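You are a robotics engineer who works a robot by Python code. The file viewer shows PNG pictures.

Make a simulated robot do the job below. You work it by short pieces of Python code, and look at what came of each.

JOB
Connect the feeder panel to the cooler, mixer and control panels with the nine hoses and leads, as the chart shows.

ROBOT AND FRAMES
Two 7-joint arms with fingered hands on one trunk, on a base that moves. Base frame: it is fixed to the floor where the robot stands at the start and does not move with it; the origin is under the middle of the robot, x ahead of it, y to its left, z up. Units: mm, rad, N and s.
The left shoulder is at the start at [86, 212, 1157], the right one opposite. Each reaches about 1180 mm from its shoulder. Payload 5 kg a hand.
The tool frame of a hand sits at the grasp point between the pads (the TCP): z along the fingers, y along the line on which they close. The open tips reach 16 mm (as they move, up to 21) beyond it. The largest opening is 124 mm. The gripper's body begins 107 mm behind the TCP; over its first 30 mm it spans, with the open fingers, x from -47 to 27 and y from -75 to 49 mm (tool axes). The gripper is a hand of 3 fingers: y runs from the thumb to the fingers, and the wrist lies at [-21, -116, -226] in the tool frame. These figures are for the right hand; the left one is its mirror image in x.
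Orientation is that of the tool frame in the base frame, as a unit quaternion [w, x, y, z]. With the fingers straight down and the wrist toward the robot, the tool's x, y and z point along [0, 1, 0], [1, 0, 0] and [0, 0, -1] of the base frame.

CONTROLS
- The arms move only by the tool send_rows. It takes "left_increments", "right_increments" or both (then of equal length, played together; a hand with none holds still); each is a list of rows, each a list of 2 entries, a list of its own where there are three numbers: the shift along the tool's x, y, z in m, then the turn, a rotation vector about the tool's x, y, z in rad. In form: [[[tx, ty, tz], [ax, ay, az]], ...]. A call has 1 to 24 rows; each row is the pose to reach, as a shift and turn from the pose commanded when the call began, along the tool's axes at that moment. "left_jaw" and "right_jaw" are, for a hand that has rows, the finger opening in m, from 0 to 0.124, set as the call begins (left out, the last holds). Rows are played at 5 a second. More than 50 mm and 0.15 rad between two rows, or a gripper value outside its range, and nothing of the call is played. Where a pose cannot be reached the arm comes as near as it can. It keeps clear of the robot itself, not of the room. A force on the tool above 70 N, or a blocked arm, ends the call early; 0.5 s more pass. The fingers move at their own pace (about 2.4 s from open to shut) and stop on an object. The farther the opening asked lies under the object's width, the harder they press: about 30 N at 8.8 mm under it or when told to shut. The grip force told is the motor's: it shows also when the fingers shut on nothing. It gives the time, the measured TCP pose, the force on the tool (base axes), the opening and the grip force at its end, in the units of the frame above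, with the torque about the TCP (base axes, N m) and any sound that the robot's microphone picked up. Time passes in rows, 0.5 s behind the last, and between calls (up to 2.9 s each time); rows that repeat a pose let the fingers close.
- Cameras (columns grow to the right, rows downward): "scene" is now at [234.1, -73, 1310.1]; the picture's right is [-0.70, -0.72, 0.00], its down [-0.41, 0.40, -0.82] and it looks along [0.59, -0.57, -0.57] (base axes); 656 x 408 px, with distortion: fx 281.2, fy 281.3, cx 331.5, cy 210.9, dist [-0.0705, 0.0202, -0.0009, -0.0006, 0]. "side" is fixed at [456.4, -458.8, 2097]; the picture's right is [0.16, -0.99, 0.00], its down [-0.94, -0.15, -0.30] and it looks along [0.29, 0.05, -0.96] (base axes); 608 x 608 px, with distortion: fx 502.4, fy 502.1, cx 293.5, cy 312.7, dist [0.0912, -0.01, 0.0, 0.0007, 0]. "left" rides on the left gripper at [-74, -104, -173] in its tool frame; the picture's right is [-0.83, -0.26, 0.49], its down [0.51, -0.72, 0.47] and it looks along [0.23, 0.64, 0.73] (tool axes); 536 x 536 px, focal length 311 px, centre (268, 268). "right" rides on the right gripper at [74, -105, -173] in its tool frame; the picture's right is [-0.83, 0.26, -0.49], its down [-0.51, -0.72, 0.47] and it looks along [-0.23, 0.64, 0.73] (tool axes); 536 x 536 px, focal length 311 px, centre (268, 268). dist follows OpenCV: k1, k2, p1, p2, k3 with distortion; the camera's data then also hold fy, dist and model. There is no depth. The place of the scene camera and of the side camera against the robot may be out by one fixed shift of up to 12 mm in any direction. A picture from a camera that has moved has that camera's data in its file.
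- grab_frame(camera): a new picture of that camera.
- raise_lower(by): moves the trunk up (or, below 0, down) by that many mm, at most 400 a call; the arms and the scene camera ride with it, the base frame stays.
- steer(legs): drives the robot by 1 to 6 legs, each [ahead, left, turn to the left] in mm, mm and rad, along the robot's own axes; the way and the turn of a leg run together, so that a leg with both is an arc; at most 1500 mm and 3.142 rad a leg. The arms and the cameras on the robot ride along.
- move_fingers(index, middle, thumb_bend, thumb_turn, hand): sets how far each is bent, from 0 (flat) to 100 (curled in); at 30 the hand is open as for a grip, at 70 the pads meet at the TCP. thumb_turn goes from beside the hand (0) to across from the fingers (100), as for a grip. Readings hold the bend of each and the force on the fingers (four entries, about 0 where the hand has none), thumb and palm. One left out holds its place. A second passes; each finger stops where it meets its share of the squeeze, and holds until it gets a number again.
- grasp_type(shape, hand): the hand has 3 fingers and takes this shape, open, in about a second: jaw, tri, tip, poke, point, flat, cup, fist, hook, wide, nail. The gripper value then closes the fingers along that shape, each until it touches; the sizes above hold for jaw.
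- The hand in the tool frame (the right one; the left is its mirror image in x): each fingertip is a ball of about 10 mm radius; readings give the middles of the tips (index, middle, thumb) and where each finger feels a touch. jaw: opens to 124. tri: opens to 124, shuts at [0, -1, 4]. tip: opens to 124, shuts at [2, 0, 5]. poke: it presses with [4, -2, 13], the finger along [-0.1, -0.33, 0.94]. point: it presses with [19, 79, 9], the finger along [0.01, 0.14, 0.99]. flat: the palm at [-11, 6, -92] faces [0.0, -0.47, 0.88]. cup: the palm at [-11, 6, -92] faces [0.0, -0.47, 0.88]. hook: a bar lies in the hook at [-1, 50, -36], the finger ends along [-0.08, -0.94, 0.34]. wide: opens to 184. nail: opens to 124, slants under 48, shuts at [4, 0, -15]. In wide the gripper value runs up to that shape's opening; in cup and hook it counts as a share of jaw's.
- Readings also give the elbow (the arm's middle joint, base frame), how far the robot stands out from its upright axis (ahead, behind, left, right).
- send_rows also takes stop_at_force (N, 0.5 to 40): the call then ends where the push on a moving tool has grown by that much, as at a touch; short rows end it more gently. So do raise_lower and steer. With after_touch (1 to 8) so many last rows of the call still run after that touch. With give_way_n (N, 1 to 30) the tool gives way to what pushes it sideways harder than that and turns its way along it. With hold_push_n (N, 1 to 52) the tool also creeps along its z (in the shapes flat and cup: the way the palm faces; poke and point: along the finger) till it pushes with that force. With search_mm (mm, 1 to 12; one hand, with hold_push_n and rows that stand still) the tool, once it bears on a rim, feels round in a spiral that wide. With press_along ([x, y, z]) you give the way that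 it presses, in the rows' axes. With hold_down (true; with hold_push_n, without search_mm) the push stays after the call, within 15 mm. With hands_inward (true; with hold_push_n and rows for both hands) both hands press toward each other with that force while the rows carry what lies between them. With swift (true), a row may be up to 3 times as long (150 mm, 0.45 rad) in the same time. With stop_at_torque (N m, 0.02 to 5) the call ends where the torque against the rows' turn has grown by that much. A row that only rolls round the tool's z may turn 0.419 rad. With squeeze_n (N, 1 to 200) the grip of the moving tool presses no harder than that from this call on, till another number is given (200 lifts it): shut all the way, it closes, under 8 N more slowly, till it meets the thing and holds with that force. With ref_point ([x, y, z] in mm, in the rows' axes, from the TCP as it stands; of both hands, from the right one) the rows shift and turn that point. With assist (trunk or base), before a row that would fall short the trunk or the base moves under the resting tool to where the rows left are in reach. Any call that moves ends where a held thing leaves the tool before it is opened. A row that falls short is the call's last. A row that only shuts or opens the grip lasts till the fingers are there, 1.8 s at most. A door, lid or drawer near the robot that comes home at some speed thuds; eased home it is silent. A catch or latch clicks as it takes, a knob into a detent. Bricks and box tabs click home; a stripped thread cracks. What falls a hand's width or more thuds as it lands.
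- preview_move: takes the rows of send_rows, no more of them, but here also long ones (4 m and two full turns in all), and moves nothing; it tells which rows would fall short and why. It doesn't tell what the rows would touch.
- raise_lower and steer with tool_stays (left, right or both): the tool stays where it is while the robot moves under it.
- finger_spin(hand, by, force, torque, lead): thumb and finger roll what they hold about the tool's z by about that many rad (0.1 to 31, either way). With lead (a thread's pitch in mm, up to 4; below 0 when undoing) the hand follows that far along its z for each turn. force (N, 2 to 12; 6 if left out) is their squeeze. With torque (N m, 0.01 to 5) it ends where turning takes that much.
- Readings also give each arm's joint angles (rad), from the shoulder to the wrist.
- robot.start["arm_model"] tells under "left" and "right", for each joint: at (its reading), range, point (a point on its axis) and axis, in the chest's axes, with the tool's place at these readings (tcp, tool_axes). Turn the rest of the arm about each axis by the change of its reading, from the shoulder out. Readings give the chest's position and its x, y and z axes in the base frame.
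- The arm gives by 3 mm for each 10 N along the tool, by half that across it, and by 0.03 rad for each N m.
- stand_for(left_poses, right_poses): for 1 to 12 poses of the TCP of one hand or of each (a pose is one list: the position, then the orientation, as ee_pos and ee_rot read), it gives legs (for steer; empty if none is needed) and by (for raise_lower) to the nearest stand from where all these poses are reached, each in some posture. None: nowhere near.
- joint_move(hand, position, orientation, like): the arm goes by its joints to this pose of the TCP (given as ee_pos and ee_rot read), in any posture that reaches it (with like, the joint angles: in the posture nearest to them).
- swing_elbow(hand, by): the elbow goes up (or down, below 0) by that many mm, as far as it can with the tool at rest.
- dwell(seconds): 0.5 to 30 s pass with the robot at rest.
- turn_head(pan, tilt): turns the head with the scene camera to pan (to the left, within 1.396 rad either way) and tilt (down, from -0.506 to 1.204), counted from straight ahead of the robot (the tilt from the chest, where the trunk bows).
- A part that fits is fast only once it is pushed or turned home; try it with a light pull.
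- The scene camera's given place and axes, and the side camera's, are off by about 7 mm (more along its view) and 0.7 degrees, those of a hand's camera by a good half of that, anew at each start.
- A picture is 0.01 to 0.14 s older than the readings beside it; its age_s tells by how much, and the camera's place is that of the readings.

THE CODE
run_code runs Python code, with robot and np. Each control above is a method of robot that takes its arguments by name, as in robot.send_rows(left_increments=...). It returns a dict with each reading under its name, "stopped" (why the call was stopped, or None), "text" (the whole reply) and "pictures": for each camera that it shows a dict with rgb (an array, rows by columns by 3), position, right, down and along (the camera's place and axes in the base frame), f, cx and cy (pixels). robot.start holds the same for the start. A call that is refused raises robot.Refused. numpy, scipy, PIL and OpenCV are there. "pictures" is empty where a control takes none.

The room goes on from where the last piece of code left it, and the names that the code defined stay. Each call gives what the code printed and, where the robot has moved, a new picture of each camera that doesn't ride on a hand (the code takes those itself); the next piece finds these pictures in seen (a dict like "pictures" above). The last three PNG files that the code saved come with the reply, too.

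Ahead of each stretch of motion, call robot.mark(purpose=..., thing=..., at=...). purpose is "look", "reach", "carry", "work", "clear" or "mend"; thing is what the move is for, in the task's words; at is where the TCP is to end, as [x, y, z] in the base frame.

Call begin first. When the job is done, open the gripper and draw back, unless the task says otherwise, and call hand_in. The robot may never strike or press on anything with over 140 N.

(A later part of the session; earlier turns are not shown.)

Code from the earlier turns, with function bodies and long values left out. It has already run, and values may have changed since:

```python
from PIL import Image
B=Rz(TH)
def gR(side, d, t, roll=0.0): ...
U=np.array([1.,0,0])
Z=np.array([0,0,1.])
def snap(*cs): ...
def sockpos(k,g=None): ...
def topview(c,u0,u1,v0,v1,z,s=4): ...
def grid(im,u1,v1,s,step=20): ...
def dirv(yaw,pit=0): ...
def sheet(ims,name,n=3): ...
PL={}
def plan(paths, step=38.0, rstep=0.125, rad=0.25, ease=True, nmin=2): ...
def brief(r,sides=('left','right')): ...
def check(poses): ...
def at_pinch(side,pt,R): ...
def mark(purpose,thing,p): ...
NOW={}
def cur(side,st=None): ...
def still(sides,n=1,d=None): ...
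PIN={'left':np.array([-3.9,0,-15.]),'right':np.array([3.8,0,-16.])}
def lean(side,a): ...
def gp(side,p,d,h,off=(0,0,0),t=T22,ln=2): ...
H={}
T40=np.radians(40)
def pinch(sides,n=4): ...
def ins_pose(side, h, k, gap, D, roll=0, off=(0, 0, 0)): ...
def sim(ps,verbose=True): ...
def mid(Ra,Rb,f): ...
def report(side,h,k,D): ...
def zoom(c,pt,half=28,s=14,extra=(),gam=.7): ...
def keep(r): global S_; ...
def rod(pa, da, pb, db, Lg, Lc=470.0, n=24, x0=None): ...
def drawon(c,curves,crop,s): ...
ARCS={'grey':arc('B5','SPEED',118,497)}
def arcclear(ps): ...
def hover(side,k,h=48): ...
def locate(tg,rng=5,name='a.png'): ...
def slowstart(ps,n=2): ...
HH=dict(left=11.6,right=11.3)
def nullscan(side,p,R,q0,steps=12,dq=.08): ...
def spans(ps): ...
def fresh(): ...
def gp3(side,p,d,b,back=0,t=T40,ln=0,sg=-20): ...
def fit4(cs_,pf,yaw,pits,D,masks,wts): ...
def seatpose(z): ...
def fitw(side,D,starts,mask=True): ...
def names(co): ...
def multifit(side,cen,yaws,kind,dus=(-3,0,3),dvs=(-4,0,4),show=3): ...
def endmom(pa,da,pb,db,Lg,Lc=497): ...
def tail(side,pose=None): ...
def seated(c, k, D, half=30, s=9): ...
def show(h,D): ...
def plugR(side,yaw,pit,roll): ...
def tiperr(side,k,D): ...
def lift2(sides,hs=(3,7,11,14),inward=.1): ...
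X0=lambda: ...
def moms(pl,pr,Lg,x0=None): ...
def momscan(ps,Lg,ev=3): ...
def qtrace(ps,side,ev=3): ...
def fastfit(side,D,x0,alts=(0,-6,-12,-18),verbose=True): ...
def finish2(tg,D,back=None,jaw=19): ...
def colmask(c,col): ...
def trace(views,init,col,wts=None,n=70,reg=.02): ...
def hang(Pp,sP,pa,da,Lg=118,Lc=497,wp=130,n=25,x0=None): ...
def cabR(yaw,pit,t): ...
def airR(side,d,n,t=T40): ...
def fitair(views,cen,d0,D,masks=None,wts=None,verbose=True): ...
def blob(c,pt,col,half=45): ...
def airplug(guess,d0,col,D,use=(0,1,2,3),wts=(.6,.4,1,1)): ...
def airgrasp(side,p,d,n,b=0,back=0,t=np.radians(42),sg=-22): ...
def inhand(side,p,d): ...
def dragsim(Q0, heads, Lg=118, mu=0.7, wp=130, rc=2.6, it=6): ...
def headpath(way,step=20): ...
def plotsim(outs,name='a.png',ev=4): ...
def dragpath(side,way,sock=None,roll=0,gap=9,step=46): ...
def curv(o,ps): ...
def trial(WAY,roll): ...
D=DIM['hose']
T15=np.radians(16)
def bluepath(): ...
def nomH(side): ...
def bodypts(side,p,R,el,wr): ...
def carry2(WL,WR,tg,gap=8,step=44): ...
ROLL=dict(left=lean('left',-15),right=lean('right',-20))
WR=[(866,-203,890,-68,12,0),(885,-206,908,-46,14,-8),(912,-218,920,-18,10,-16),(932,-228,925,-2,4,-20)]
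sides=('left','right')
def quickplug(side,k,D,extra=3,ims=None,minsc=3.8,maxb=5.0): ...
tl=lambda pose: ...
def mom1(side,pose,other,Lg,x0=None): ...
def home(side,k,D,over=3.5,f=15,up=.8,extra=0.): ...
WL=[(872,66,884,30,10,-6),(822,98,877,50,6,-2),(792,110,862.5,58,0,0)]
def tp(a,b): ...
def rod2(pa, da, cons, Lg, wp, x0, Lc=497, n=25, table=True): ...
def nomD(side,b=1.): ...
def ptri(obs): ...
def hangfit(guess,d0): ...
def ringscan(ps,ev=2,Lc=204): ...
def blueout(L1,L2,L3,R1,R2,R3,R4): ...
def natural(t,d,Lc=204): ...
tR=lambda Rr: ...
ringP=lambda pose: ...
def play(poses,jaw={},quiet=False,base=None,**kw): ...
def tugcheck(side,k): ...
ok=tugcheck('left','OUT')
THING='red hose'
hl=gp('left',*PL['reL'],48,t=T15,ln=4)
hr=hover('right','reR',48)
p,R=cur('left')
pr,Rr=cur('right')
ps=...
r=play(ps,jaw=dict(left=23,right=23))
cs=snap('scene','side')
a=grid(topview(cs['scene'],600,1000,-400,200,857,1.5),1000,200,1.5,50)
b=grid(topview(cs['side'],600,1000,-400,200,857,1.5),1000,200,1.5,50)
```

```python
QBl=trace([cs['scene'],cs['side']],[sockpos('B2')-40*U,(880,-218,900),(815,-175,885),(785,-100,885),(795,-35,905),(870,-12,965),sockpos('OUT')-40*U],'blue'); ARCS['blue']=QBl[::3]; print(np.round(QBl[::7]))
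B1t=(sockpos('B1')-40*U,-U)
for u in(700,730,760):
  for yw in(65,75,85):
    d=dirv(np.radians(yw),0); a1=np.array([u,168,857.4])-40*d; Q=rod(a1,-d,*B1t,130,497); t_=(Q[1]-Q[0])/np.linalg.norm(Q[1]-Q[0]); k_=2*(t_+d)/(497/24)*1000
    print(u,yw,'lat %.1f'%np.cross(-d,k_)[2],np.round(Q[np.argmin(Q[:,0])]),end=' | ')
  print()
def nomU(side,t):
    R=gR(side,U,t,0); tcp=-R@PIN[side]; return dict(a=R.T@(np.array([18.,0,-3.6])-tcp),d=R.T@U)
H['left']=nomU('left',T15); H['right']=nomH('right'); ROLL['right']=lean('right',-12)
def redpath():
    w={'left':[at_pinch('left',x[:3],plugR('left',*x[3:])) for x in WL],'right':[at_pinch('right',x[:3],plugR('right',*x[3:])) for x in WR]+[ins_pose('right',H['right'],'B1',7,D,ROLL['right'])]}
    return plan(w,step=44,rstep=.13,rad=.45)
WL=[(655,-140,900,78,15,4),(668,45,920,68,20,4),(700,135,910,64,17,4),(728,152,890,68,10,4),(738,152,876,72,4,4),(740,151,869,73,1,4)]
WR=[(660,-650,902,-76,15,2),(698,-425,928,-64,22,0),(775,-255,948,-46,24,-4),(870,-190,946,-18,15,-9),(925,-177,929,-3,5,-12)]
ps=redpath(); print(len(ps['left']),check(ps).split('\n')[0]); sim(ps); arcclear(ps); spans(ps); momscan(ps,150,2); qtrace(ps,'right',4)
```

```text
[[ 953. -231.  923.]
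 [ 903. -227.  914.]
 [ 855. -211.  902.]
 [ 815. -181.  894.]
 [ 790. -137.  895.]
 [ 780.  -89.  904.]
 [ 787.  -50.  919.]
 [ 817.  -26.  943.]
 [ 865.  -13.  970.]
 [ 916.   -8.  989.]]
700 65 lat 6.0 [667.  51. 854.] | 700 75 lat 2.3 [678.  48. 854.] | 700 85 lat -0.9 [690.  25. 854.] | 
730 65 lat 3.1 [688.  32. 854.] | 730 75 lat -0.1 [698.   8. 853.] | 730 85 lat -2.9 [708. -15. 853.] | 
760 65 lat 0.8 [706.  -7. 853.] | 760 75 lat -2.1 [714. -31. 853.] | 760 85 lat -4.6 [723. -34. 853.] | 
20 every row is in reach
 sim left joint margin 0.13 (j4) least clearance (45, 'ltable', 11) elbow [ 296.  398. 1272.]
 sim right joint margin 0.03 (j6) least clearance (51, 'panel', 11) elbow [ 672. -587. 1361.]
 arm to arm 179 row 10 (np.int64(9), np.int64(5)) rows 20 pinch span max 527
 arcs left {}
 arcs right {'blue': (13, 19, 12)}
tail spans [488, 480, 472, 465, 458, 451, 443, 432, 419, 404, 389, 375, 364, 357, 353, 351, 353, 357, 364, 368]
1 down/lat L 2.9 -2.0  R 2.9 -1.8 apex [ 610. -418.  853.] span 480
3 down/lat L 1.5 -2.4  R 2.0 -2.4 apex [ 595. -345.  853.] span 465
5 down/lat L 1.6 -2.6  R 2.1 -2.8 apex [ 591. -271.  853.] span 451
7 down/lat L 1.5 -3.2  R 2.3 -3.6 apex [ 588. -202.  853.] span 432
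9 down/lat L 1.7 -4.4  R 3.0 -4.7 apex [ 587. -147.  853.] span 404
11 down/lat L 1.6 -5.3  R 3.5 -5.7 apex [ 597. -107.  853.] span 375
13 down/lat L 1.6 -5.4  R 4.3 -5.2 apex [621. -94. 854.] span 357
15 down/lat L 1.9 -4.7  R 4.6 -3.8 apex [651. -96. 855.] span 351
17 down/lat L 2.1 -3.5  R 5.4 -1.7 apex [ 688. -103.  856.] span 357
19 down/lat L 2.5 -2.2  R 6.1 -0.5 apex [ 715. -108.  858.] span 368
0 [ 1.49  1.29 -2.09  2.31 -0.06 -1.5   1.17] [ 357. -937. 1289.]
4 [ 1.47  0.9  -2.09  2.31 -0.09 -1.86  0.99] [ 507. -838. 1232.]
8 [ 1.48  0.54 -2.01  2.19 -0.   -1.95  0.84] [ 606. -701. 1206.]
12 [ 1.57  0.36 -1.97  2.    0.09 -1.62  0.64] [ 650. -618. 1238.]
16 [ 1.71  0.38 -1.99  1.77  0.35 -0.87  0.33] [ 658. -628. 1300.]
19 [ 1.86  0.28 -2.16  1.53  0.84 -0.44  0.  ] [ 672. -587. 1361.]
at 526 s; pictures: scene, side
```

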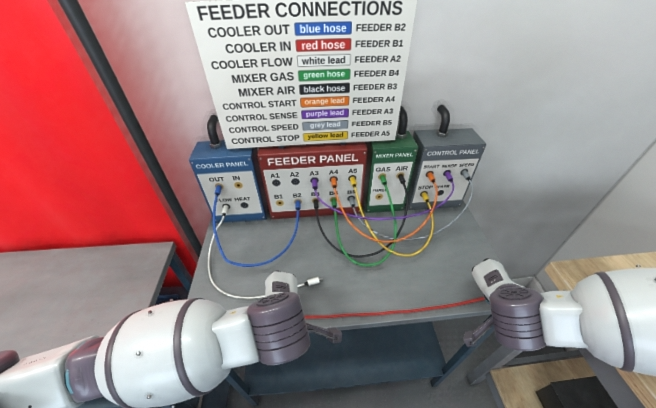

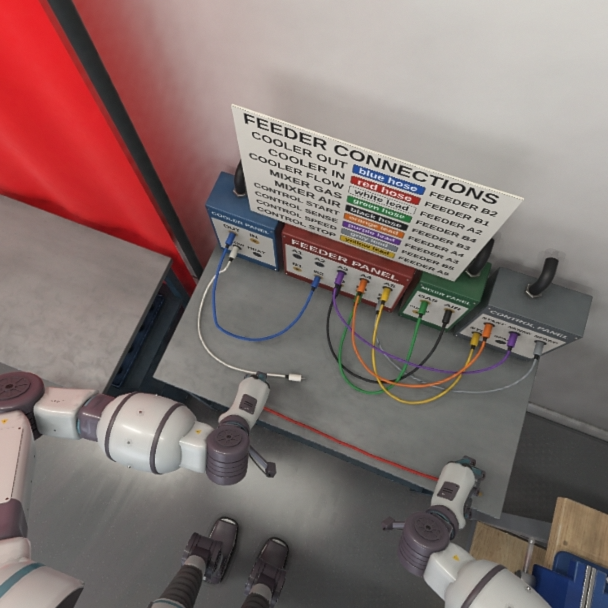

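```python
WL=[(672,-140,905,82,17,4),(712,40,945,78,27,4),(732,138,935,74,24,4),(740,152,903,70,14,4),(740,152,880,72,5,4),(740,151,869,73,1,4)]
WR=[(676,-664,905,-79,16,2),(722,-462,948,-68,25,0),(770,-310,962,-52,26,-3),(865,-205,952,-22,17,-8),(925,-178,930,-4,6,-12)]
ps=redpath(); print(len(ps['left']),check(ps).split('\n')[0]); sim(ps); arcclear(ps); spans(ps); momscan(ps,140,2); qtrace(ps,'right',2)
for i in range(3,len(ps['left']),2):
    m_,Q=moms(ps['left'][i],ps['right'][i],140); print(i,{k:round(float(np.linalg.norm(Q[:,None]-A[None],axis=-1).min())) for k,A in ARCS.items() if k in('green','black','blue')})
```

```text
20 every row is in reach
 sim left joint margin 0.15 (j6) least clearance (45, 'ltable', 11) elbow [ 296.  398. 1271.]
 sim right joint margin 0.02 (j6) least clearance (51, 'panel', 11) elbow [ 672. -585. 1365.]
 arm to arm 160 row 7 (np.int64(5), np.int64(5)) rows 20 pinch span max 531
 arcs left {}
 arcs right {'green': (33, 5, 13), 'blue': (13, 19, 12)}
tail spans [491, 489, 486, 483, 479, 475, 469, 461, 450, 436, 420, 404, 388, 372, 363, 356, 355, 358, 364, 368]
1 down/lat L 2.1 1.0  R 2.1 2.0 apex [ 655. -422.  856.] span 489
3 down/lat L -0.0 2.0  R 0.6 3.2 apex [ 670. -348.  857.] span 483
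5 down/lat L -0.1 2.0  R 0.8 3.7 apex [ 683. -272.  861.] span 475
7 down/lat L 1.2 1.6  R 2.2 3.6 apex [ 692. -200.  855.] span 461
9 down/lat L 2.5 -1.8  R 3.8 -0.4 apex [ 668. -140.  853.] span 436
11 down/lat L 2.5 -4.1  R 4.3 -2.7 apex [ 652. -102.  853.] span 404
13 down/lat L 2.4 -5.1  R 4.8 -3.7 apex [651. -93. 854.] span 372
15 down/lat L 2.2 -4.8  R 5.4 -3.3 apex [667. -95. 854.] span 356
17 down/lat L 2.7 -3.5  R 5.9 -1.5 apex [ 692. -103.  855.] span 358
19 down/lat L 2.6 -2.2  R 6.7 -0.4 apex [ 716. -108.  857.] span 368
0 [ 1.5   1.29 -2.08  2.3  -0.05 -1.51  1.17] [ 359. -937. 1289.]
2 [ 1.49  1.09 -2.09  2.28 -0.07 -1.74  1.04] [ 442. -893. 1262.]
4 [ 1.5   0.9  -2.07  2.27 -0.05 -1.88  0.97] [ 512. -837. 1242.]
6 [ 1.51  0.71 -2.04  2.23 -0.01 -1.98  0.89] [ 571. -768. 1228.]
8 [ 1.53  0.56 -2.01  2.17  0.03 -1.96  0.82] [ 610. -707. 1226.]
10 [ 1.55  0.43 -1.99  2.08  0.06 -1.87  0.74] [ 637. -652. 1232.]
12 [ 1.61  0.41 -1.99  2.02  0.1  -1.58  0.64] [ 647. -640. 1255.]
14 [ 1.66  0.41 -1.98  1.92  0.16 -1.23  0.52] [ 651. -640. 1278.]
16 [ 1.72  0.38 -2.01  1.76  0.36 -0.86  0.34] [ 659. -629. 1306.]
18 [ 1.83  0.31 -2.12  1.58  0.71 -0.51  0.09] [ 670. -598. 1350.]
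19 [ 1.86  0.28 -2.18  1.53  0.84 -0.43  0.02] [ 672. -585. 1365.]
3 {'black': 125, 'green': 100, 'blue': 101}
5 {'black': 101, 'green': 78, 'blue': 88}
7 {'black': 77, 'green': 67, 'blue': 88}
9 {'black': 83, 'green': 92, 'blue': 112}
11 {'black': 90, 'green': 111, 'blue': 101}
13 {'black': 97, 'green': 131, 'blue': 55}
15 {'black': 107, 'green': 153, 'blue': 24}
17 {'black': 111, 'green': 162, 'blue': 13}
19 {'black': 113, 'green': 167, 'blue': 10}
at 526 s; pictures: scene, side
```

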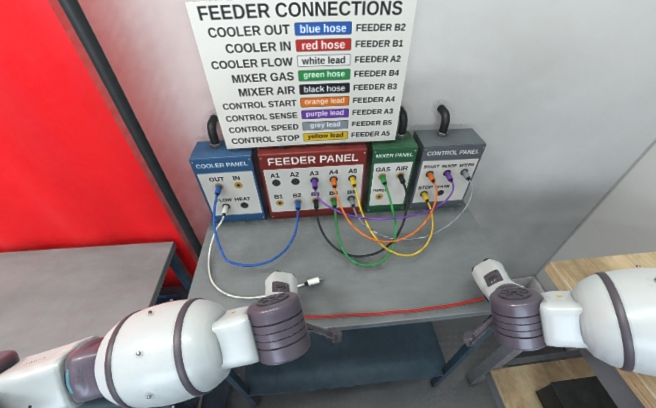

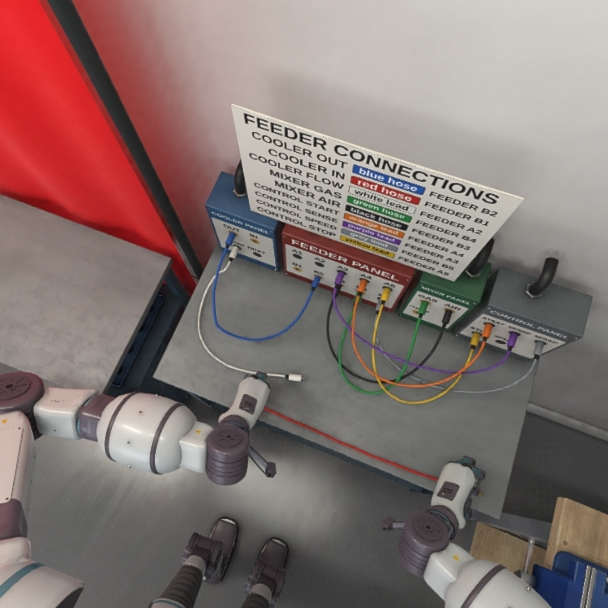

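```python
WL=[(672,-143,905,79,17,4),(714,35,945,75,27,4),(734,138,935,72,24,4),(741,152,903,70,14,4),(740,152,880,72,5,4),(740,151,869,73,1,4)]
for ro,pit,yw in((-10,19,-60),(-16,19,-60),(-10,22,-56)):
    WR=[(676,-660,905,-73,13,ro*.3),(728,-455,948,yw,pit,ro),(778,-305,962,-45,23,ro),(868,-203,952,-19,17,-11),(925,-178,930,-3,6,-12)]
    ps=redpath(); print(len(ps['left'])); sim(ps); spans(ps); momscan(ps,140,3)
```

```text
20
 sim left joint margin 0.17 (j6) least clearance (45, 'ltable', 11) elbow [ 296.  398. 1272.]
 sim right joint margin 0.18 (j6) least clearance (51, 'panel', 11) elbow [ 672. -588. 1360.]
 arm to arm 167 row 7 (np.int64(5), np.int64(5)) rows 20 pinch span max 530
tail spans [490, 485, 481, 476, 472, 467, 462, 455, 447, 437, 424, 409, 393, 376, 364, 356, 355, 358, 364, 368]
1 down/lat L 3.3 -0.3  R 3.7 0.7 apex [ 640. -425.  853.] span 485
4 down/lat L 1.5 0.5  R 3.1 2.6 apex [ 656. -323.  853.] span 472
7 down/lat L 1.6 0.8  R 3.7 3.9 apex [ 676. -216.  853.] span 455
10 down/lat L 2.4 -2.2  R 4.6 0.3 apex [ 662. -128.  853.] span 424
13 down/lat L 2.4 -4.7  R 5.1 -2.5 apex [653. -94. 854.] span 376
16 down/lat L 2.4 -4.2  R 5.6 -2.2 apex [ 680. -100.  855.] span 355
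19 down/lat L 2.6 -2.2  R 6.7 -0.4 apex [ 716. -108.  857.] span 368
20
 sim left joint margin 0.17 (j6) least clearance (45, 'ltable', 11) elbow [ 296.  398. 1272.]
 sim right joint margin 0.16 (j6) least clearance (51, 'panel', 11) elbow [ 671. -590. 1357.]
 arm to arm 156 row 7 (np.int64(5), np.int64(5)) rows 20 pinch span max 529
tail spans [490, 485, 481, 476, 471, 467, 461, 454, 446, 435, 422, 406, 391, 375, 364, 356, 355, 358, 364, 368]
1 down/lat L 3.3 -0.3  R 3.6 0.8 apex [ 640. -424.  853.] span 485
4 down/lat L 1.5 0.6  R 2.8 2.9 apex [ 657. -320.  853.] span 471
7 down/lat L 1.7 0.7  R 3.4 4.2 apex [ 676. -211.  853.] span 454
10 down/lat L 2.4 -2.4  R 4.5 0.5 apex [ 661. -123.  853.] span 422
13 down/lat L 2.4 -4.7  R 5.2 -2.4 apex [653. -94. 854.] span 375
16 down/lat L 2.4 -4.2  R 5.6 -2.2 apex [679. -99. 855.] span 355
19 down/lat L 2.6 -2.2  R 6.7 -0.4 apex [ 716. -108.  857.] span 368
20
 sim left joint margin 0.17 (j6) least clearance (45, 'ltable', 11) elbow [ 296.  398. 1272.]
 sim right joint margin 0.19 (j6) least clearance (51, 'panel', 11) elbow [ 671. -590. 1356.]
 arm to arm 172 row 7 (np.int64(5), np.int64(5)) rows 20 pinch span max 530
tail spans [490, 485, 481, 476, 472, 468, 463, 456, 448, 437, 425, 409, 393, 376, 364, 356, 355, 358, 364, 368]
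1 down/lat L 3.3 -0.3  R 3.7 0.7 apex [ 640. -425.  853.] span 485
4 down/lat L 1.4 0.7  R 2.5 3.2 apex [ 657. -323.  853.] span 472
7 down/lat L 1.2 1.4  R 2.5 5.5 apex [ 679. -217.  853.] span 456
10 down/lat L 2.4 -2.1  R 4.4 0.5 apex [ 662. -128.  853.] span 425
13 down/lat L 2.4 -4.7  R 5.1 -2.5 apex [653. -94. 854.] span 376
16 down/lat L 2.4 -4.2  R 5.6 -2.2 apex [ 680. -100.  855.] span 355
19 down/lat L 2.6 -2.2  R 6.7 -0.4 apex [ 716. -108.  857.] span 368
at 526 s; pictures: none, as the robot has not moved
```

```python
WR=[(676,-660,905,-73,14,-3),(728,-455,948,-60,20,-10),(778,-305,962,-45,23,-10),(868,-203,952,-19,17,-11),(925,-178,930,-3,6,-12)]
SG=-18.; wl=[gp('left',*PL['reL'],25,t=T15,ln=4),gp('left',*PL['reL'],10.8,t=T15,ln=4)]; SG=-22.
wr=[gp('right',*PL['reR'],25,t=T40,ln=4),gp('right',*PL['reR'],HH['right'],t=T40,ln=4)]
r=play(plan({'left':wl,'right':wr},step=11,rad=.3),stop_at_force=5)
pinch(sides,2)
p,R=cur('left'); H['left']=dict(a=R.T@(PL['reL'][0]-p),d=R.T@PL['reL'][1])
mark('carry',THING,sockpos('B1')-U*30)
r=lift2(sides,inward=.15)
H['right']=fastfit('right',D,X0(),alts=(2,-3)); x0=X0(); x0[0]=-.5; x0[3]=T15*20; hL=fastfit('left',D,x0,alts=(0,))
p,R=cur('left'); print(R@(hL['a']-H['left']['a']),R@hL['d'],R@H['left']['d'])
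sheet([show(hL,D),show(H['right'],D)],'a.png')
```

```text
t 528.3 stopped None {}
  >> left joints allow a turn about the tool's z of: [4.887, -0.349]
  >> right joints allow a turn about the tool's z of: [0.698, -4.538]
  left pinch [ 647.37 -183.45  861.87] F [ 0.55 -0.19 -0.3 ] gap 22.3 grip 0.2 ff [0.0, 0.0, 0.0, 0.0, 0.4, 0.1] elb [ 437.  221. 1055.] q [ 0.9   0.7  -1.41  2.26  0.02 -1.75  1.25]
  right pinch [ 649.74 -722.63  862.2 ] F [-0.42 -0.4   1.5 ] gap 23.4 grip 0.0 ff [0.1, 0.0, 0.1, 0.0, 1.9, 0.1] elb [ 353. -936. 1286.] q [ 1.44  1.3  -2.08  2.23 -0.05 -1.42  1.27]
t 529.2 stopped None {}
  >> left joints allow a turn about the tool's z of: [4.887, -0.349]
  >> right joints allow a turn about the tool's z of: [0.698, -4.538]
  left pinch [ 646.92 -183.3   861.21] F [-0.18  0.37  3.7 ] gap 23.4 grip 0.1 ff [0.9, 0.1, 0.0, 0.0, 3.0, 0.0] elb [ 439.  223. 1055.] q [ 0.9   0.7  -1.4   2.25  0.02 -1.75  1.25]
  right pinch [ 649.51 -723.08  862.35] F [0.15 0.24 3.6 ] gap 22.4 grip 0.1 ff [0.1, 0.0, 0.0, 0.0, 3.6, 0.0] elb [ 355. -937. 1286.] q [ 1.44  1.3  -2.08  2.23 -0.04 -1.42  1.26]
 tips left [array([ 667.81, -184.46,  861.8 ]), array([ 625.22, -182.53,  862.  ])] touch [array([ 663.16, -186.88,  850.05]), None, array([ 631.74, -186.64,  850.81])]
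 tips right [array([ 672.21, -721.98,  861.34]), array([ 627.55, -724.84,  861.77])] touch [None, None, array([ 635.38, -725.24,  849.44])]
t 530.3 stopped None {}
  >> left joints allow a turn about the tool's z of: [4.887, -0.349]
  >> right joints allow a turn about the tool's z of: [0.698, -4.538]
  left pinch [ 647.92 -183.26  860.79] F [0.03 0.31 2.  ] gap 12.3 grip 5.0 ff [3.6, 0.1, 0.0, 0.0, 1.7, 0.1] elb [ 439.  220. 1058.] q [ 0.9   0.7  -1.4   2.25  0.02 -1.75  1.25]
  right pinch [ 650.48 -723.76  861.79] F [ 0.93 -0.51  4.6 ] gap 11.0 grip 5.1 ff [4.3, 0.1, 0.0, 0.1, 2.8, 0.1] elb [ 352. -939. 1283.] q [ 1.44  1.3  -2.08  2.23 -0.05 -1.42  1.27]
 tips left [array([ 662.28, -185.75,  861.27]), array([ 629.55, -182.61,  861.25])] touch [array([ 655.46, -185.72,  855.56]), None, array([ 638.73, -183.45,  860.25])]
 tips right [array([ 664.98, -721.89,  861.35]), array([ 632.75, -724.39,  861.64])] touch [array([ 657.81, -724.35,  853.99]), None, array([ 641.62, -723.92,  855.46])]
t 531.6 stopped None {}
  >> left joints allow a turn about the tool's z of: [4.887, -0.175]
  >> right joints allow a turn about the tool's z of: [0.524, -4.189]
  left pinch [ 647.93 -184.59  873.1 ] F [-0.6   0.38  0.4 ] gap 10.1 grip 2.9 ff [2.6, 0.0, 0.1, 0.0, 2.5, 0.0] elb [ 462.  196. 1049.] q [ 0.94  0.64 -1.44  2.24 -0.02 -1.91  1.17]
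  right pinch [ 650.42 -722.19  875.1 ] F [-0.16  0.27 -1.2 ] gap 9.4 grip 3.0 ff [3.1, 0.1, 0.0, 0.0, 2.8, 0.1] elb [ 373. -928. 1274.] q [ 1.44  1.24 -2.08  2.24 -0.07 -1.58  1.2 ]
right s -19.9 y 1.1 below 3.7 slant 39.5 yaw 0.2 scores [(39, np.float64(4.7)), (40, np.float64(4.7))]
left s -17.9 y 0.8 below 4.4 slant 16.2 yaw 0.1 scores [(16, np.float64(4.5))]
[-2.4   0.69 -0.64] [0.01 0.99 0.14] [0.01 0.99 0.14]
at 532 s; pictures: scene, side, a.png
```

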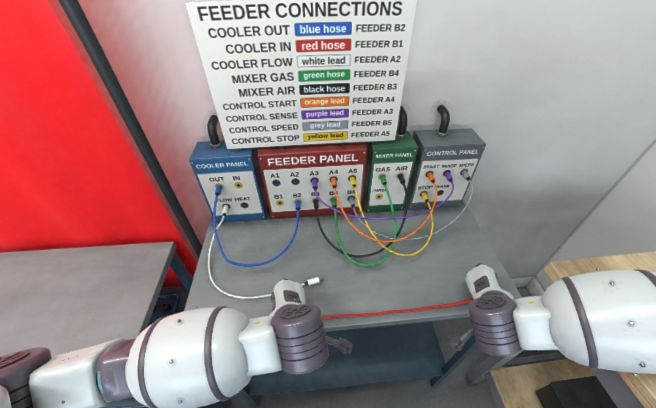

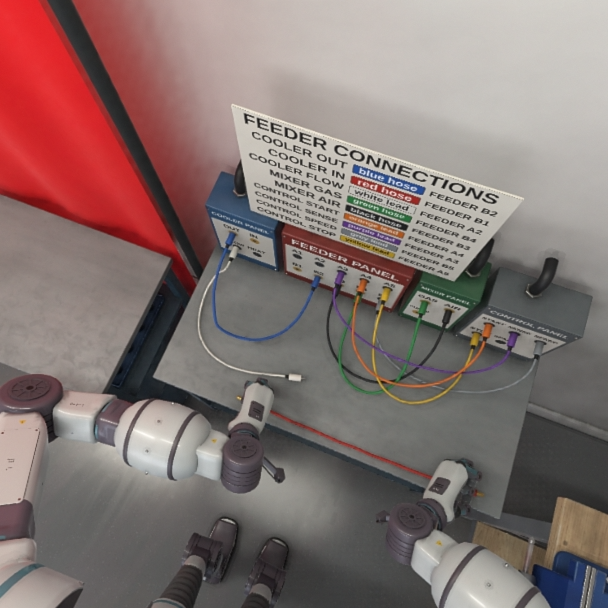

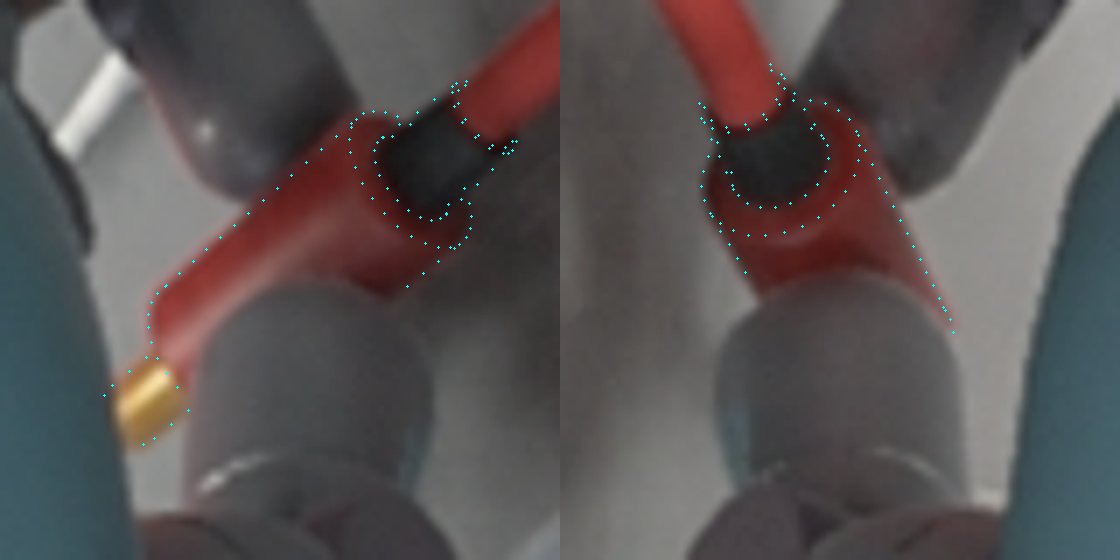

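```python
H['left']=hL; WL[-1]=(740,151.5,864.5,73,0,4)
ps=slowstart(redpath(),2); t=check(ps).split('\n')[0]; print(len(ps['left']),t); sim(ps); spans(ps); ims=[]; ok=False
if 'every row' in t:
    mark('carry',THING,ps['right'][-1][0]); r=play(ps,jaw=dict(left=0,right=0),squeeze_n=200)
    if not r['stopped']:
        ok=quickplug('right','B1',D,ims=ims,maxb=5.2)
        if ok: ok=tugcheck('right','B1'); print('stayed home',ok)
        elif tiperr('right','B1',D)[0]<3 and S_['right_finger_gap']>2:
            mark('mend',THING,(935,-172,872)); play(plan({'right':[at_pinch('right',(938,-170,872),plugR('right',0,0,0))]},step=24))
print(ok)
if ims: sheet([show(h,D) for h in ims],'a.png')
Image.fromarray(np.hstack([NOW['left']['rgb'],NOW['right']['rgb']])).save('b.png')
```

```text
21 every row is in reach
 sim left joint margin 0.10 (j6) least clearance (41, 'ltable', 11) elbow [ 296.  397. 1272.]
 sim right joint margin 0.16 (j6) least clearance (44, 'table', 11) elbow [ 672. -589. 1355.]
 arm to arm 164 row 8 (np.int64(5), np.int64(5)) rows 21 pinch span max 538
tail spans [496, 496, 491, 483, 477, 472, 468, 463, 457, 449, 439, 427, 412, 396, 378, 365, 357, 355, 358, 365, 369]
t 536.3 stopped None {}
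  >> left joints allow a turn about the tool's z of: [3.84, -2.269]
  >> right joints allow a turn about the tool's z of: [4.014, -0.175]
  left pinch [737.8  151.3  867.92] F [ 0.43 -0.11  0.1 ] gap 8.0 grip 13.2 ff [11.5, 0.1, 0.1, 0.0, 12.6, 0.1] elb [ 296.  396. 1271.] q [ 1.08  1.36 -1.45  2.04  0.34 -0.73  0.89]
  right pinch [ 949.02 -171.14  924.39] F [-0.34  0.13  0.1 ] gap 6.8 grip 18.7 ff [23.4, 0.1, 0.0, 0.0, 22.8, 0.0] elb [ 669. -584. 1356.] q [ 1.84  0.28 -2.15  1.52  0.84 -0.45 -0.01]
right s -19.7 y 0.1 below 5.2 slant 36.6 yaw 1.7 scores [(37, np.float64(4.2)), (37, np.float64(4.2)), (35, np.float64(4.1))]
  right B1 tip-socket [-8.68  2.56 -2.35] yaw 2.2 pitch 2.3
t 538.4 stopped stopped in row 6 (right hand): the force on the tool changed by as much as was asked; the commanded pose now lies on the row's line, as far along as the tool got {}
  >> right joints allow a turn about the tool's z of: [4.014, 0.0]
  >> stopped in row 6 (right hand): the force on the tool changed by as much as was asked; the commanded pose now lies on the row's line, as far along as the tool got
  right pinch [ 959.89 -172.4   928.21] F [ 0.71  0.05 -0.4 ] gap 7.0 grip 23.2 ff [18.8, 0.0, 0.1, 0.0, 17.8, 0.0] elb [ 672. -573. 1367.] q [ 1.87  0.25 -2.18  1.48  0.95 -0.43 -0.04]
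  right B1 tip-socket [ 1.93 -0.15  0.1 ] yaw -0.1 pitch 0.2
right s -21.2 y 0.3 below 4.9 slant 31.9 yaw 0.1 scores [(32, np.float64(4.7)), (32, np.float64(4.7)), (32, np.float64(4.7))]
  right B1 tip-socket [ 1.91 -0.55  2.69] yaw -0.7 pitch 5.0
t 540.0 stopped None {}
  >> right joints allow a turn about the tool's z of: [0.0, 0.0]
  right pinch [ 964.67 -172.11  928.79] F [-1.89 -1.64 -0.8 ] gap 6.5 grip 16.0 ff [11.6, 0.0, 0.1, 0.0, 12.9, 0.0] elb [ 676. -572. 1360.] q [ 1.85  0.26 -2.14  1.42  1.26 -0.43 -0.33]
  right B1 tip-socket [6.34 0.01 0.19] yaw -0.3 pitch 0.1
t 541.8 stopped None {}
  >> right joints allow a turn about the tool's z of: [4.014, 0.0]
  right pinch [ 974.09 -170.84  930.03] F [-11.52  -0.69  -1.5 ] gap 6.5 grip 30.2 ff [26.0, 0.1, 0.0, 0.1, 28.1, 0.0] elb [ 673. -574. 1355.] q [ 1.84  0.26 -2.13  1.41  1.18 -0.42 -0.29]
  right B1 tip-socket [16.04  1.84  3.05] yaw 0.6 pitch 2.7
False
at 542 s; pictures: scene, side, a.png, b.png
```

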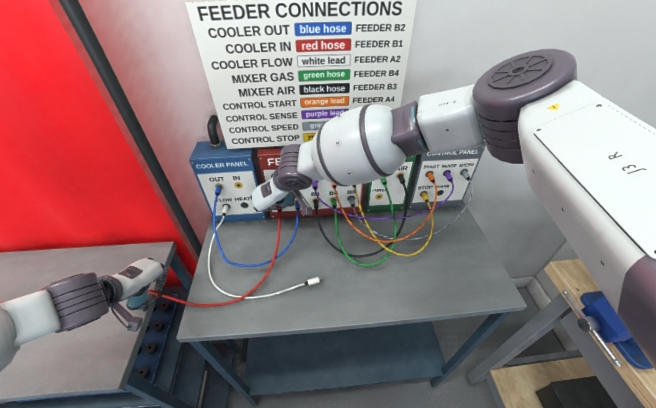

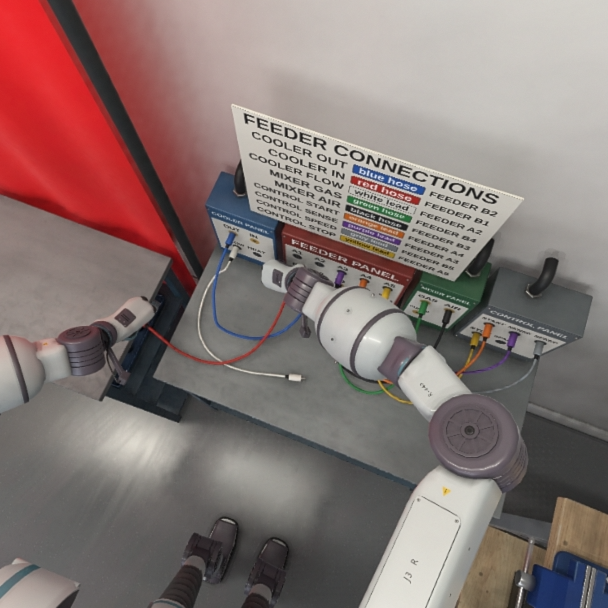

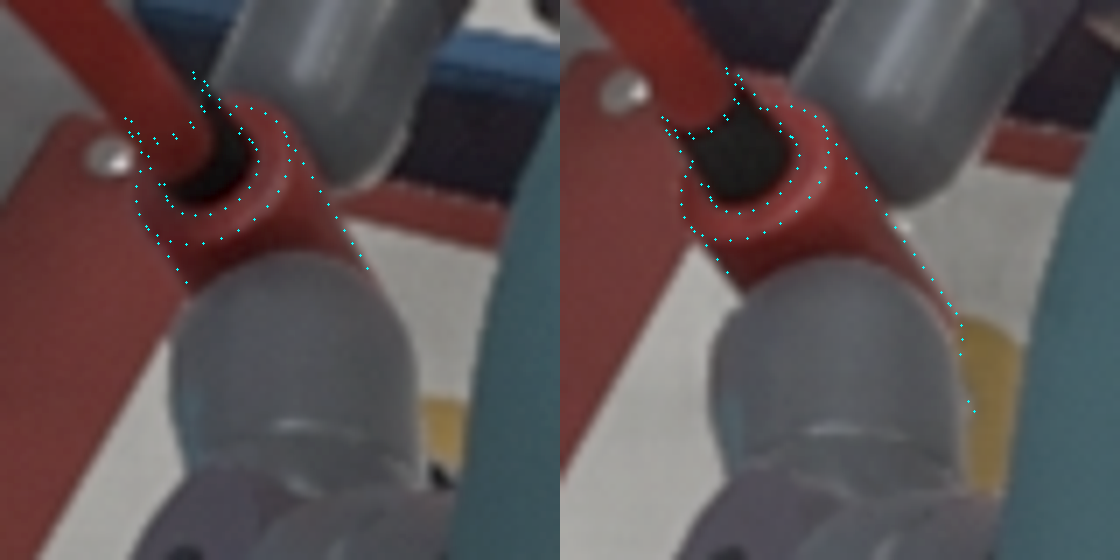

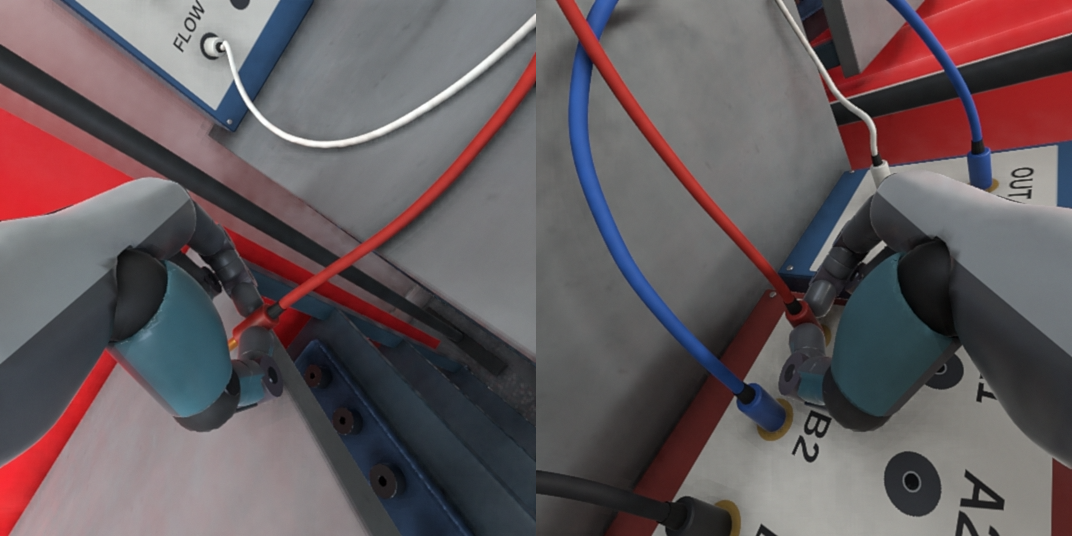

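```python
fresh(); H['right']=fastfit('right',D,H['right']['x'],alts=(0,-4,4)); report('right',H['right'],'B1',D); print(B.T@np.array(S_['right_wrist_force']),S_['right_finger forces'],S_['right_touch'])
sheet([show(H['right'],D),zoom(NOW['right'],sockpos('B1')-U*10,28,10)],'a.png')
```

```text
right s -18.7 y 0.2 below 5.8 slant 35.0 yaw -1.1 scores [(35, np.float64(4.8)), (35, np.float64(4.9)), (36, np.float64(4.8))]
  right B1 tip-socket [13.82 -0.05  1.1 ] yaw -1.2 pitch -0.0
[-11.52  -0.69  -1.5 ] [26.0, 0.1, 0.0, 0.1, 28.1, 0.0] [[2.5, 5.3, -8.5], None, [1.7, -10.4, -7.6]]
at 542 s; pictures: a.png
```

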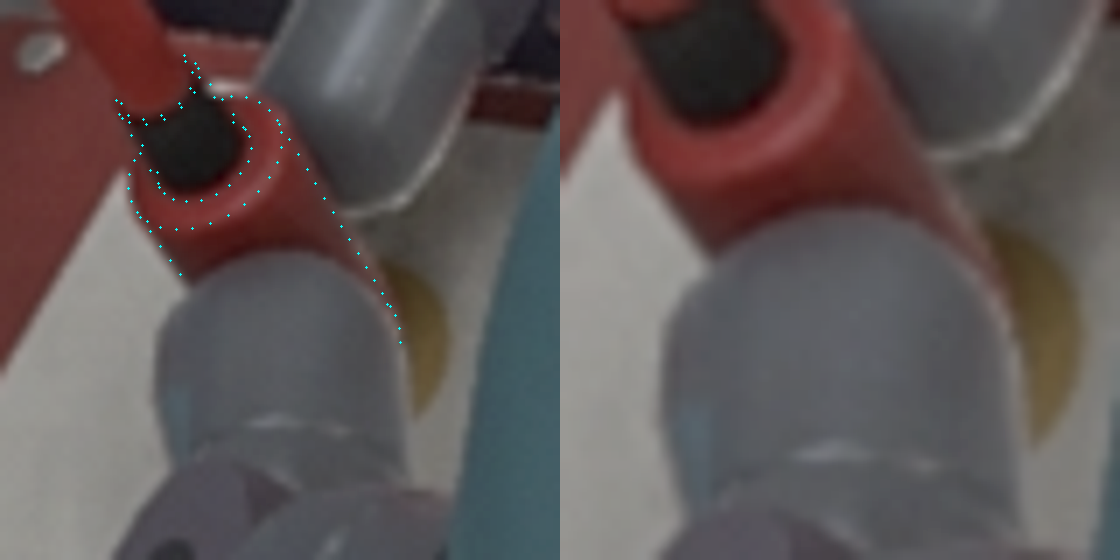

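```python
p,R=cur('right'); F=(B.T@np.array(S_['right_wrist_force']))
mark('work',THING,p+U*4)
w=[(p+np.array([1.35*(i+1),0,-.3*(i+1)]),R) for i in range(3)]
r=play({'right':w},stop_at_force=10)
H['right']=fastfit('right',D,H['right']['x'],alts=(0,-4)); report('right',H['right'],'B1',D); ims=[H['right']]
if 'snap' in str(r.get('heard','')): print('stayed home',tugcheck('right','B1')); ims.append(H['right'])
sheet([show(h,D) for h in ims],'a.png')
```

```text
t 542.7 stopped None {'heard': 'snap'}
  >> right joints allow a turn about the tool's z of: [4.014, 0.0]
  >> heard: snap
  right pinch [ 978.46 -171.48  928.61] F [-10.8   -0.23   0.8 ] gap 6.5 grip 30.3 ff [26.3, 0.0, 0.1, 0.0, 27.3, 0.1] elb [ 676. -573. 1353.] q [ 1.84  0.25 -2.13  1.4   1.19 -0.41 -0.31]
right s -18.4 y 0.8 below 5.9 slant 34.0 yaw 1.5 scores [(34, np.float64(5.3)), (34, np.float64(5.2))]
  right B1 tip-socket [18.    1.42 -0.14] yaw 1.4 pitch 0.7
t 543.6 stopped None {}
  >> right joints allow a turn about the tool's z of: [4.014, 0.0]
  right pinch [ 977.39 -170.91  928.72] F [ 3.31 -0.6   2.3 ] gap 5.9 grip 29.9 ff [24.6, 0.1, 0.1, 0.1, 25.5, 0.0] elb [ 675. -573. 1353.] q [ 1.83  0.26 -2.13  1.41  1.17 -0.42 -0.29]
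  right B1 tip-socket [18.05  1.75  1.11] yaw 1.1 pitch 2.6
stayed home True
at 544 s; pictures: scene, side, a.png
```

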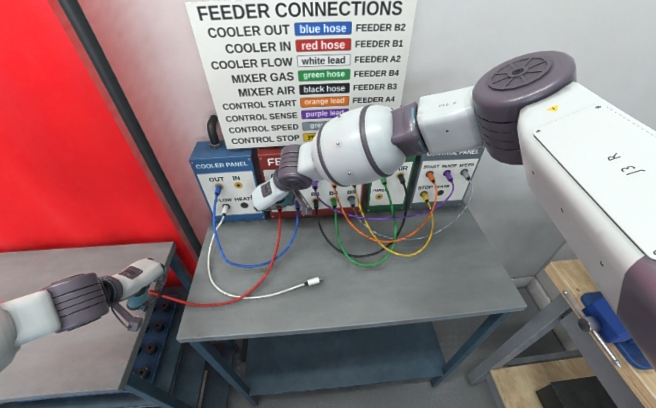

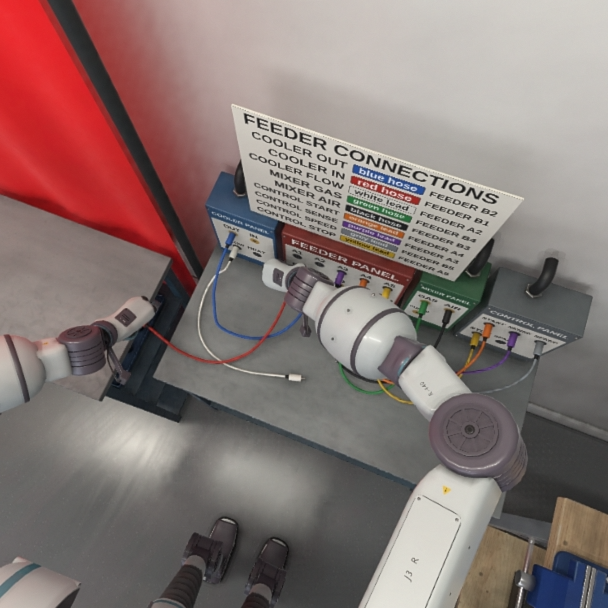

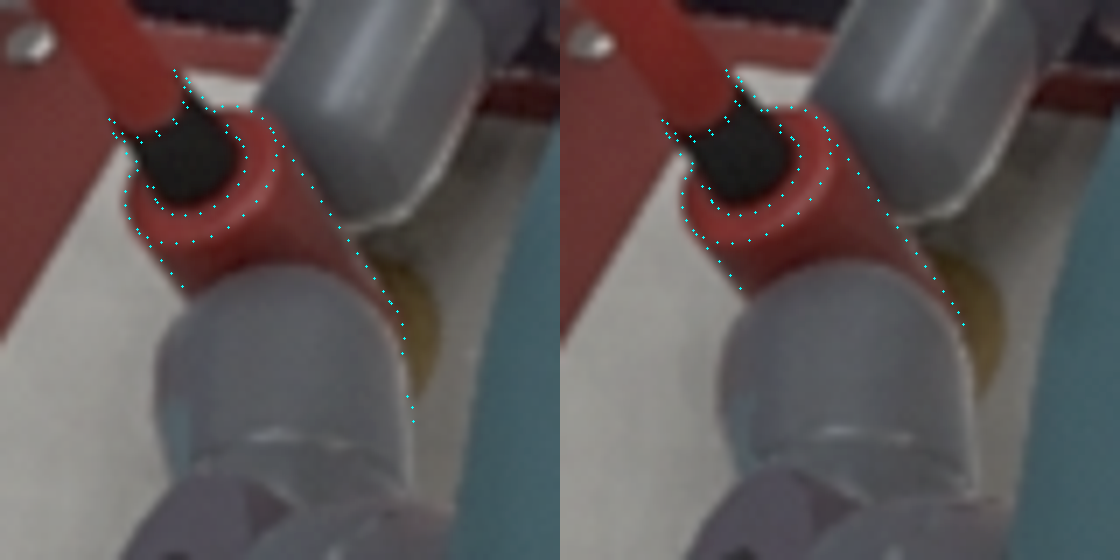

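```python
fresh(); H['left']=fastfit('left',D,H['left']['x'],alts=(0,-4,4)); p,R=cur('left'); f_=p+R@H['left']['a']; d_=R@H['left']['d']; print(f_,d_,np.degrees(np.arctan2(d_[1],d_[0])))
im=grid(topview(NOW['left'],640,800,40,220,850,4),800,220,4,20)
sheet([im,drawon(NOW['left'],[([(u,162.3,850) for u in range(620,930,4)],(255,255,0)),([(u,69,850) for u in range(620,930,4)],(0,255,0))],(180,240,476,536),2.2),show(H['left'],D)],'a.png')
```

```text
left s -16.4 y 0.7 below 4.3 slant 14.7 yaw 0.6 scores [(15, np.float64(4.5)), (15, np.float64(4.5)), (15, np.float64(4.5))]
[742.6  165.94 862.72] [0.29 0.96 0.03] 72.89234616028192
at 544 s; pictures: none, as the robot has not moved
```

View /tmp/a.png

```text
The path /tmp/a.png does not exist. Please provide a valid path.
```

```python
import os; print(os.getcwd())
im=grid(topview(NOW['left'],640,800,40,220,850,4),800,220,4,20)
sheet([im,drawon(NOW['left'],[([(u,162.3,850) for u in range(620,930,4)],(255,255,0)),([(u,69,850) for u in range(620,930,4)],(0,255,0))],(180,240,476,536),2.2)],'edge.png')
```

```text
/workdir/runs/start0
at 544 s; pictures: edge.png
```

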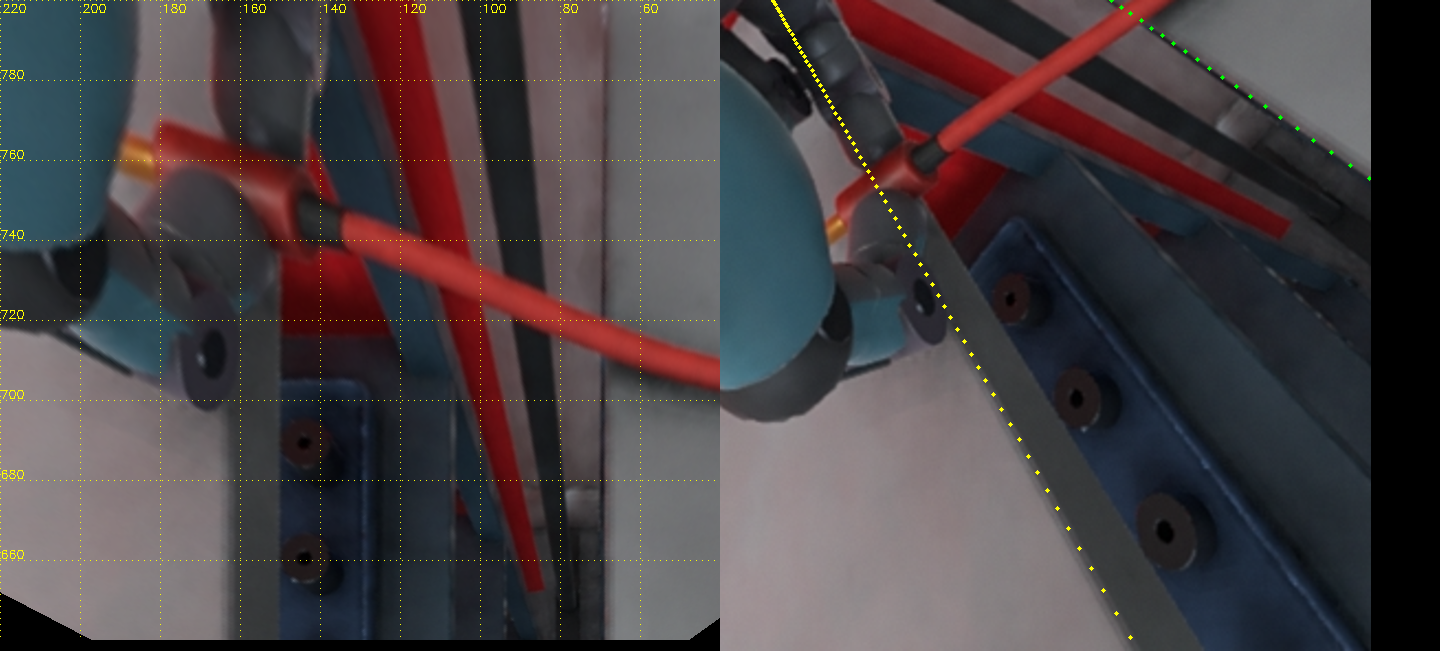

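```python
p,R=cur('left'); pr,Rr=cur('right')
Rn=plugR('left',74,0,4); e=(np.array([743,168.5,856.9])-Rn@H['left']['a'],Rn)
mark('clear',THING,pr+[-22,10,50])
r=play({'left':[(p+(e[0]-p)*f,mid(R,Rn,f)) for f in(.4,.8,1)],'right':[(pr+U*2*f,Rr) for f in(.5,1,1)]},jaw=dict(right=19))
p,R=cur('left'); f_=p+R@H['left']['a']; d_=R@H['left']['d']; print(f_,d_)
r=keep(robot.send_rows(**still(sides,1),left_jaw=.022)); brief(r)
PL['reL']=(np.array([f_[0],f_[1],857.4]),d_*[1,1,0]/np.linalg.norm(d_[:2]))
x_=inhand('left',*PL['reL']); hL=fastfit('left',D,x_,alts=(0,)); p,R=cur('left'); print(p+R@hL['a'],R@hL['d'])
sheet([show(hL,D),NOW['left']['rgb']],'b2.png')
```

```text
t 545.4 stopped None {}
  >> left joints allow a turn about the tool's z of: [3.84, -2.269]
  >> right joints allow a turn about the tool's z of: [4.014, 0.0]
  left pinch [737.44 152.83 863.45] F [-0.87  0.22 -0.6 ] gap 8.3 grip 13.9 ff [11.3, 0.0, 0.0, 0.0, 12.7, 0.0] elb [ 297.  400. 1268.] q [ 1.07  1.36 -1.45  2.03  0.34 -0.71  0.92]
  right pinch [ 976.69 -171.79  927.4 ] F [0.1  0.02 0.4 ] gap 18.6 grip 0.0 ff [0.0, 0.1, 0.1, 0.0, 0.0, 0.1] elb [ 674. -574. 1355.] q [ 1.84  0.26 -2.13  1.4   1.18 -0.42 -0.3 ]
[741.24 168.32 859.38] [0.28 0.96 0.  ]
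t 546.9 stopped None {}
  >> left joints allow a turn about the tool's z of: [3.84, -2.269]
  >> right joints allow a turn about the tool's z of: [4.014, 0.0]
  left pinch [737.49 152.97 863.53] F [-0.45 -0.3  -0.2 ] gap 22.8 grip 0.0 ff [0.0, 0.0, 0.1, 0.0, 0.0, 0.1] elb [ 297.  400. 1268.] q [ 1.07  1.36 -1.45  2.03  0.34 -0.71  0.91]
  right pinch [ 976.68 -171.8   927.4 ] F [0.28 0.57 0.4 ] gap 18.5 grip 0.0 ff [0.0, 0.0, 0.0, 0.0, 0.0, 0.1] elb [ 674. -574. 1355.] q [ 1.84  0.26 -2.13  1.4   1.18 -0.42 -0.3 ]
s -15.9 y -0.5 below 6.9 slant 14.8 yaw 0.6
left s -17.6 y 0.0 below 7.8 slant 13.0 yaw 1.1 scores [(13, np.float64(4.4))]
[742.45 170.   857.12] [0.28 0.96 0.03]
at 547 s; pictures: scene, side, b2.png
```

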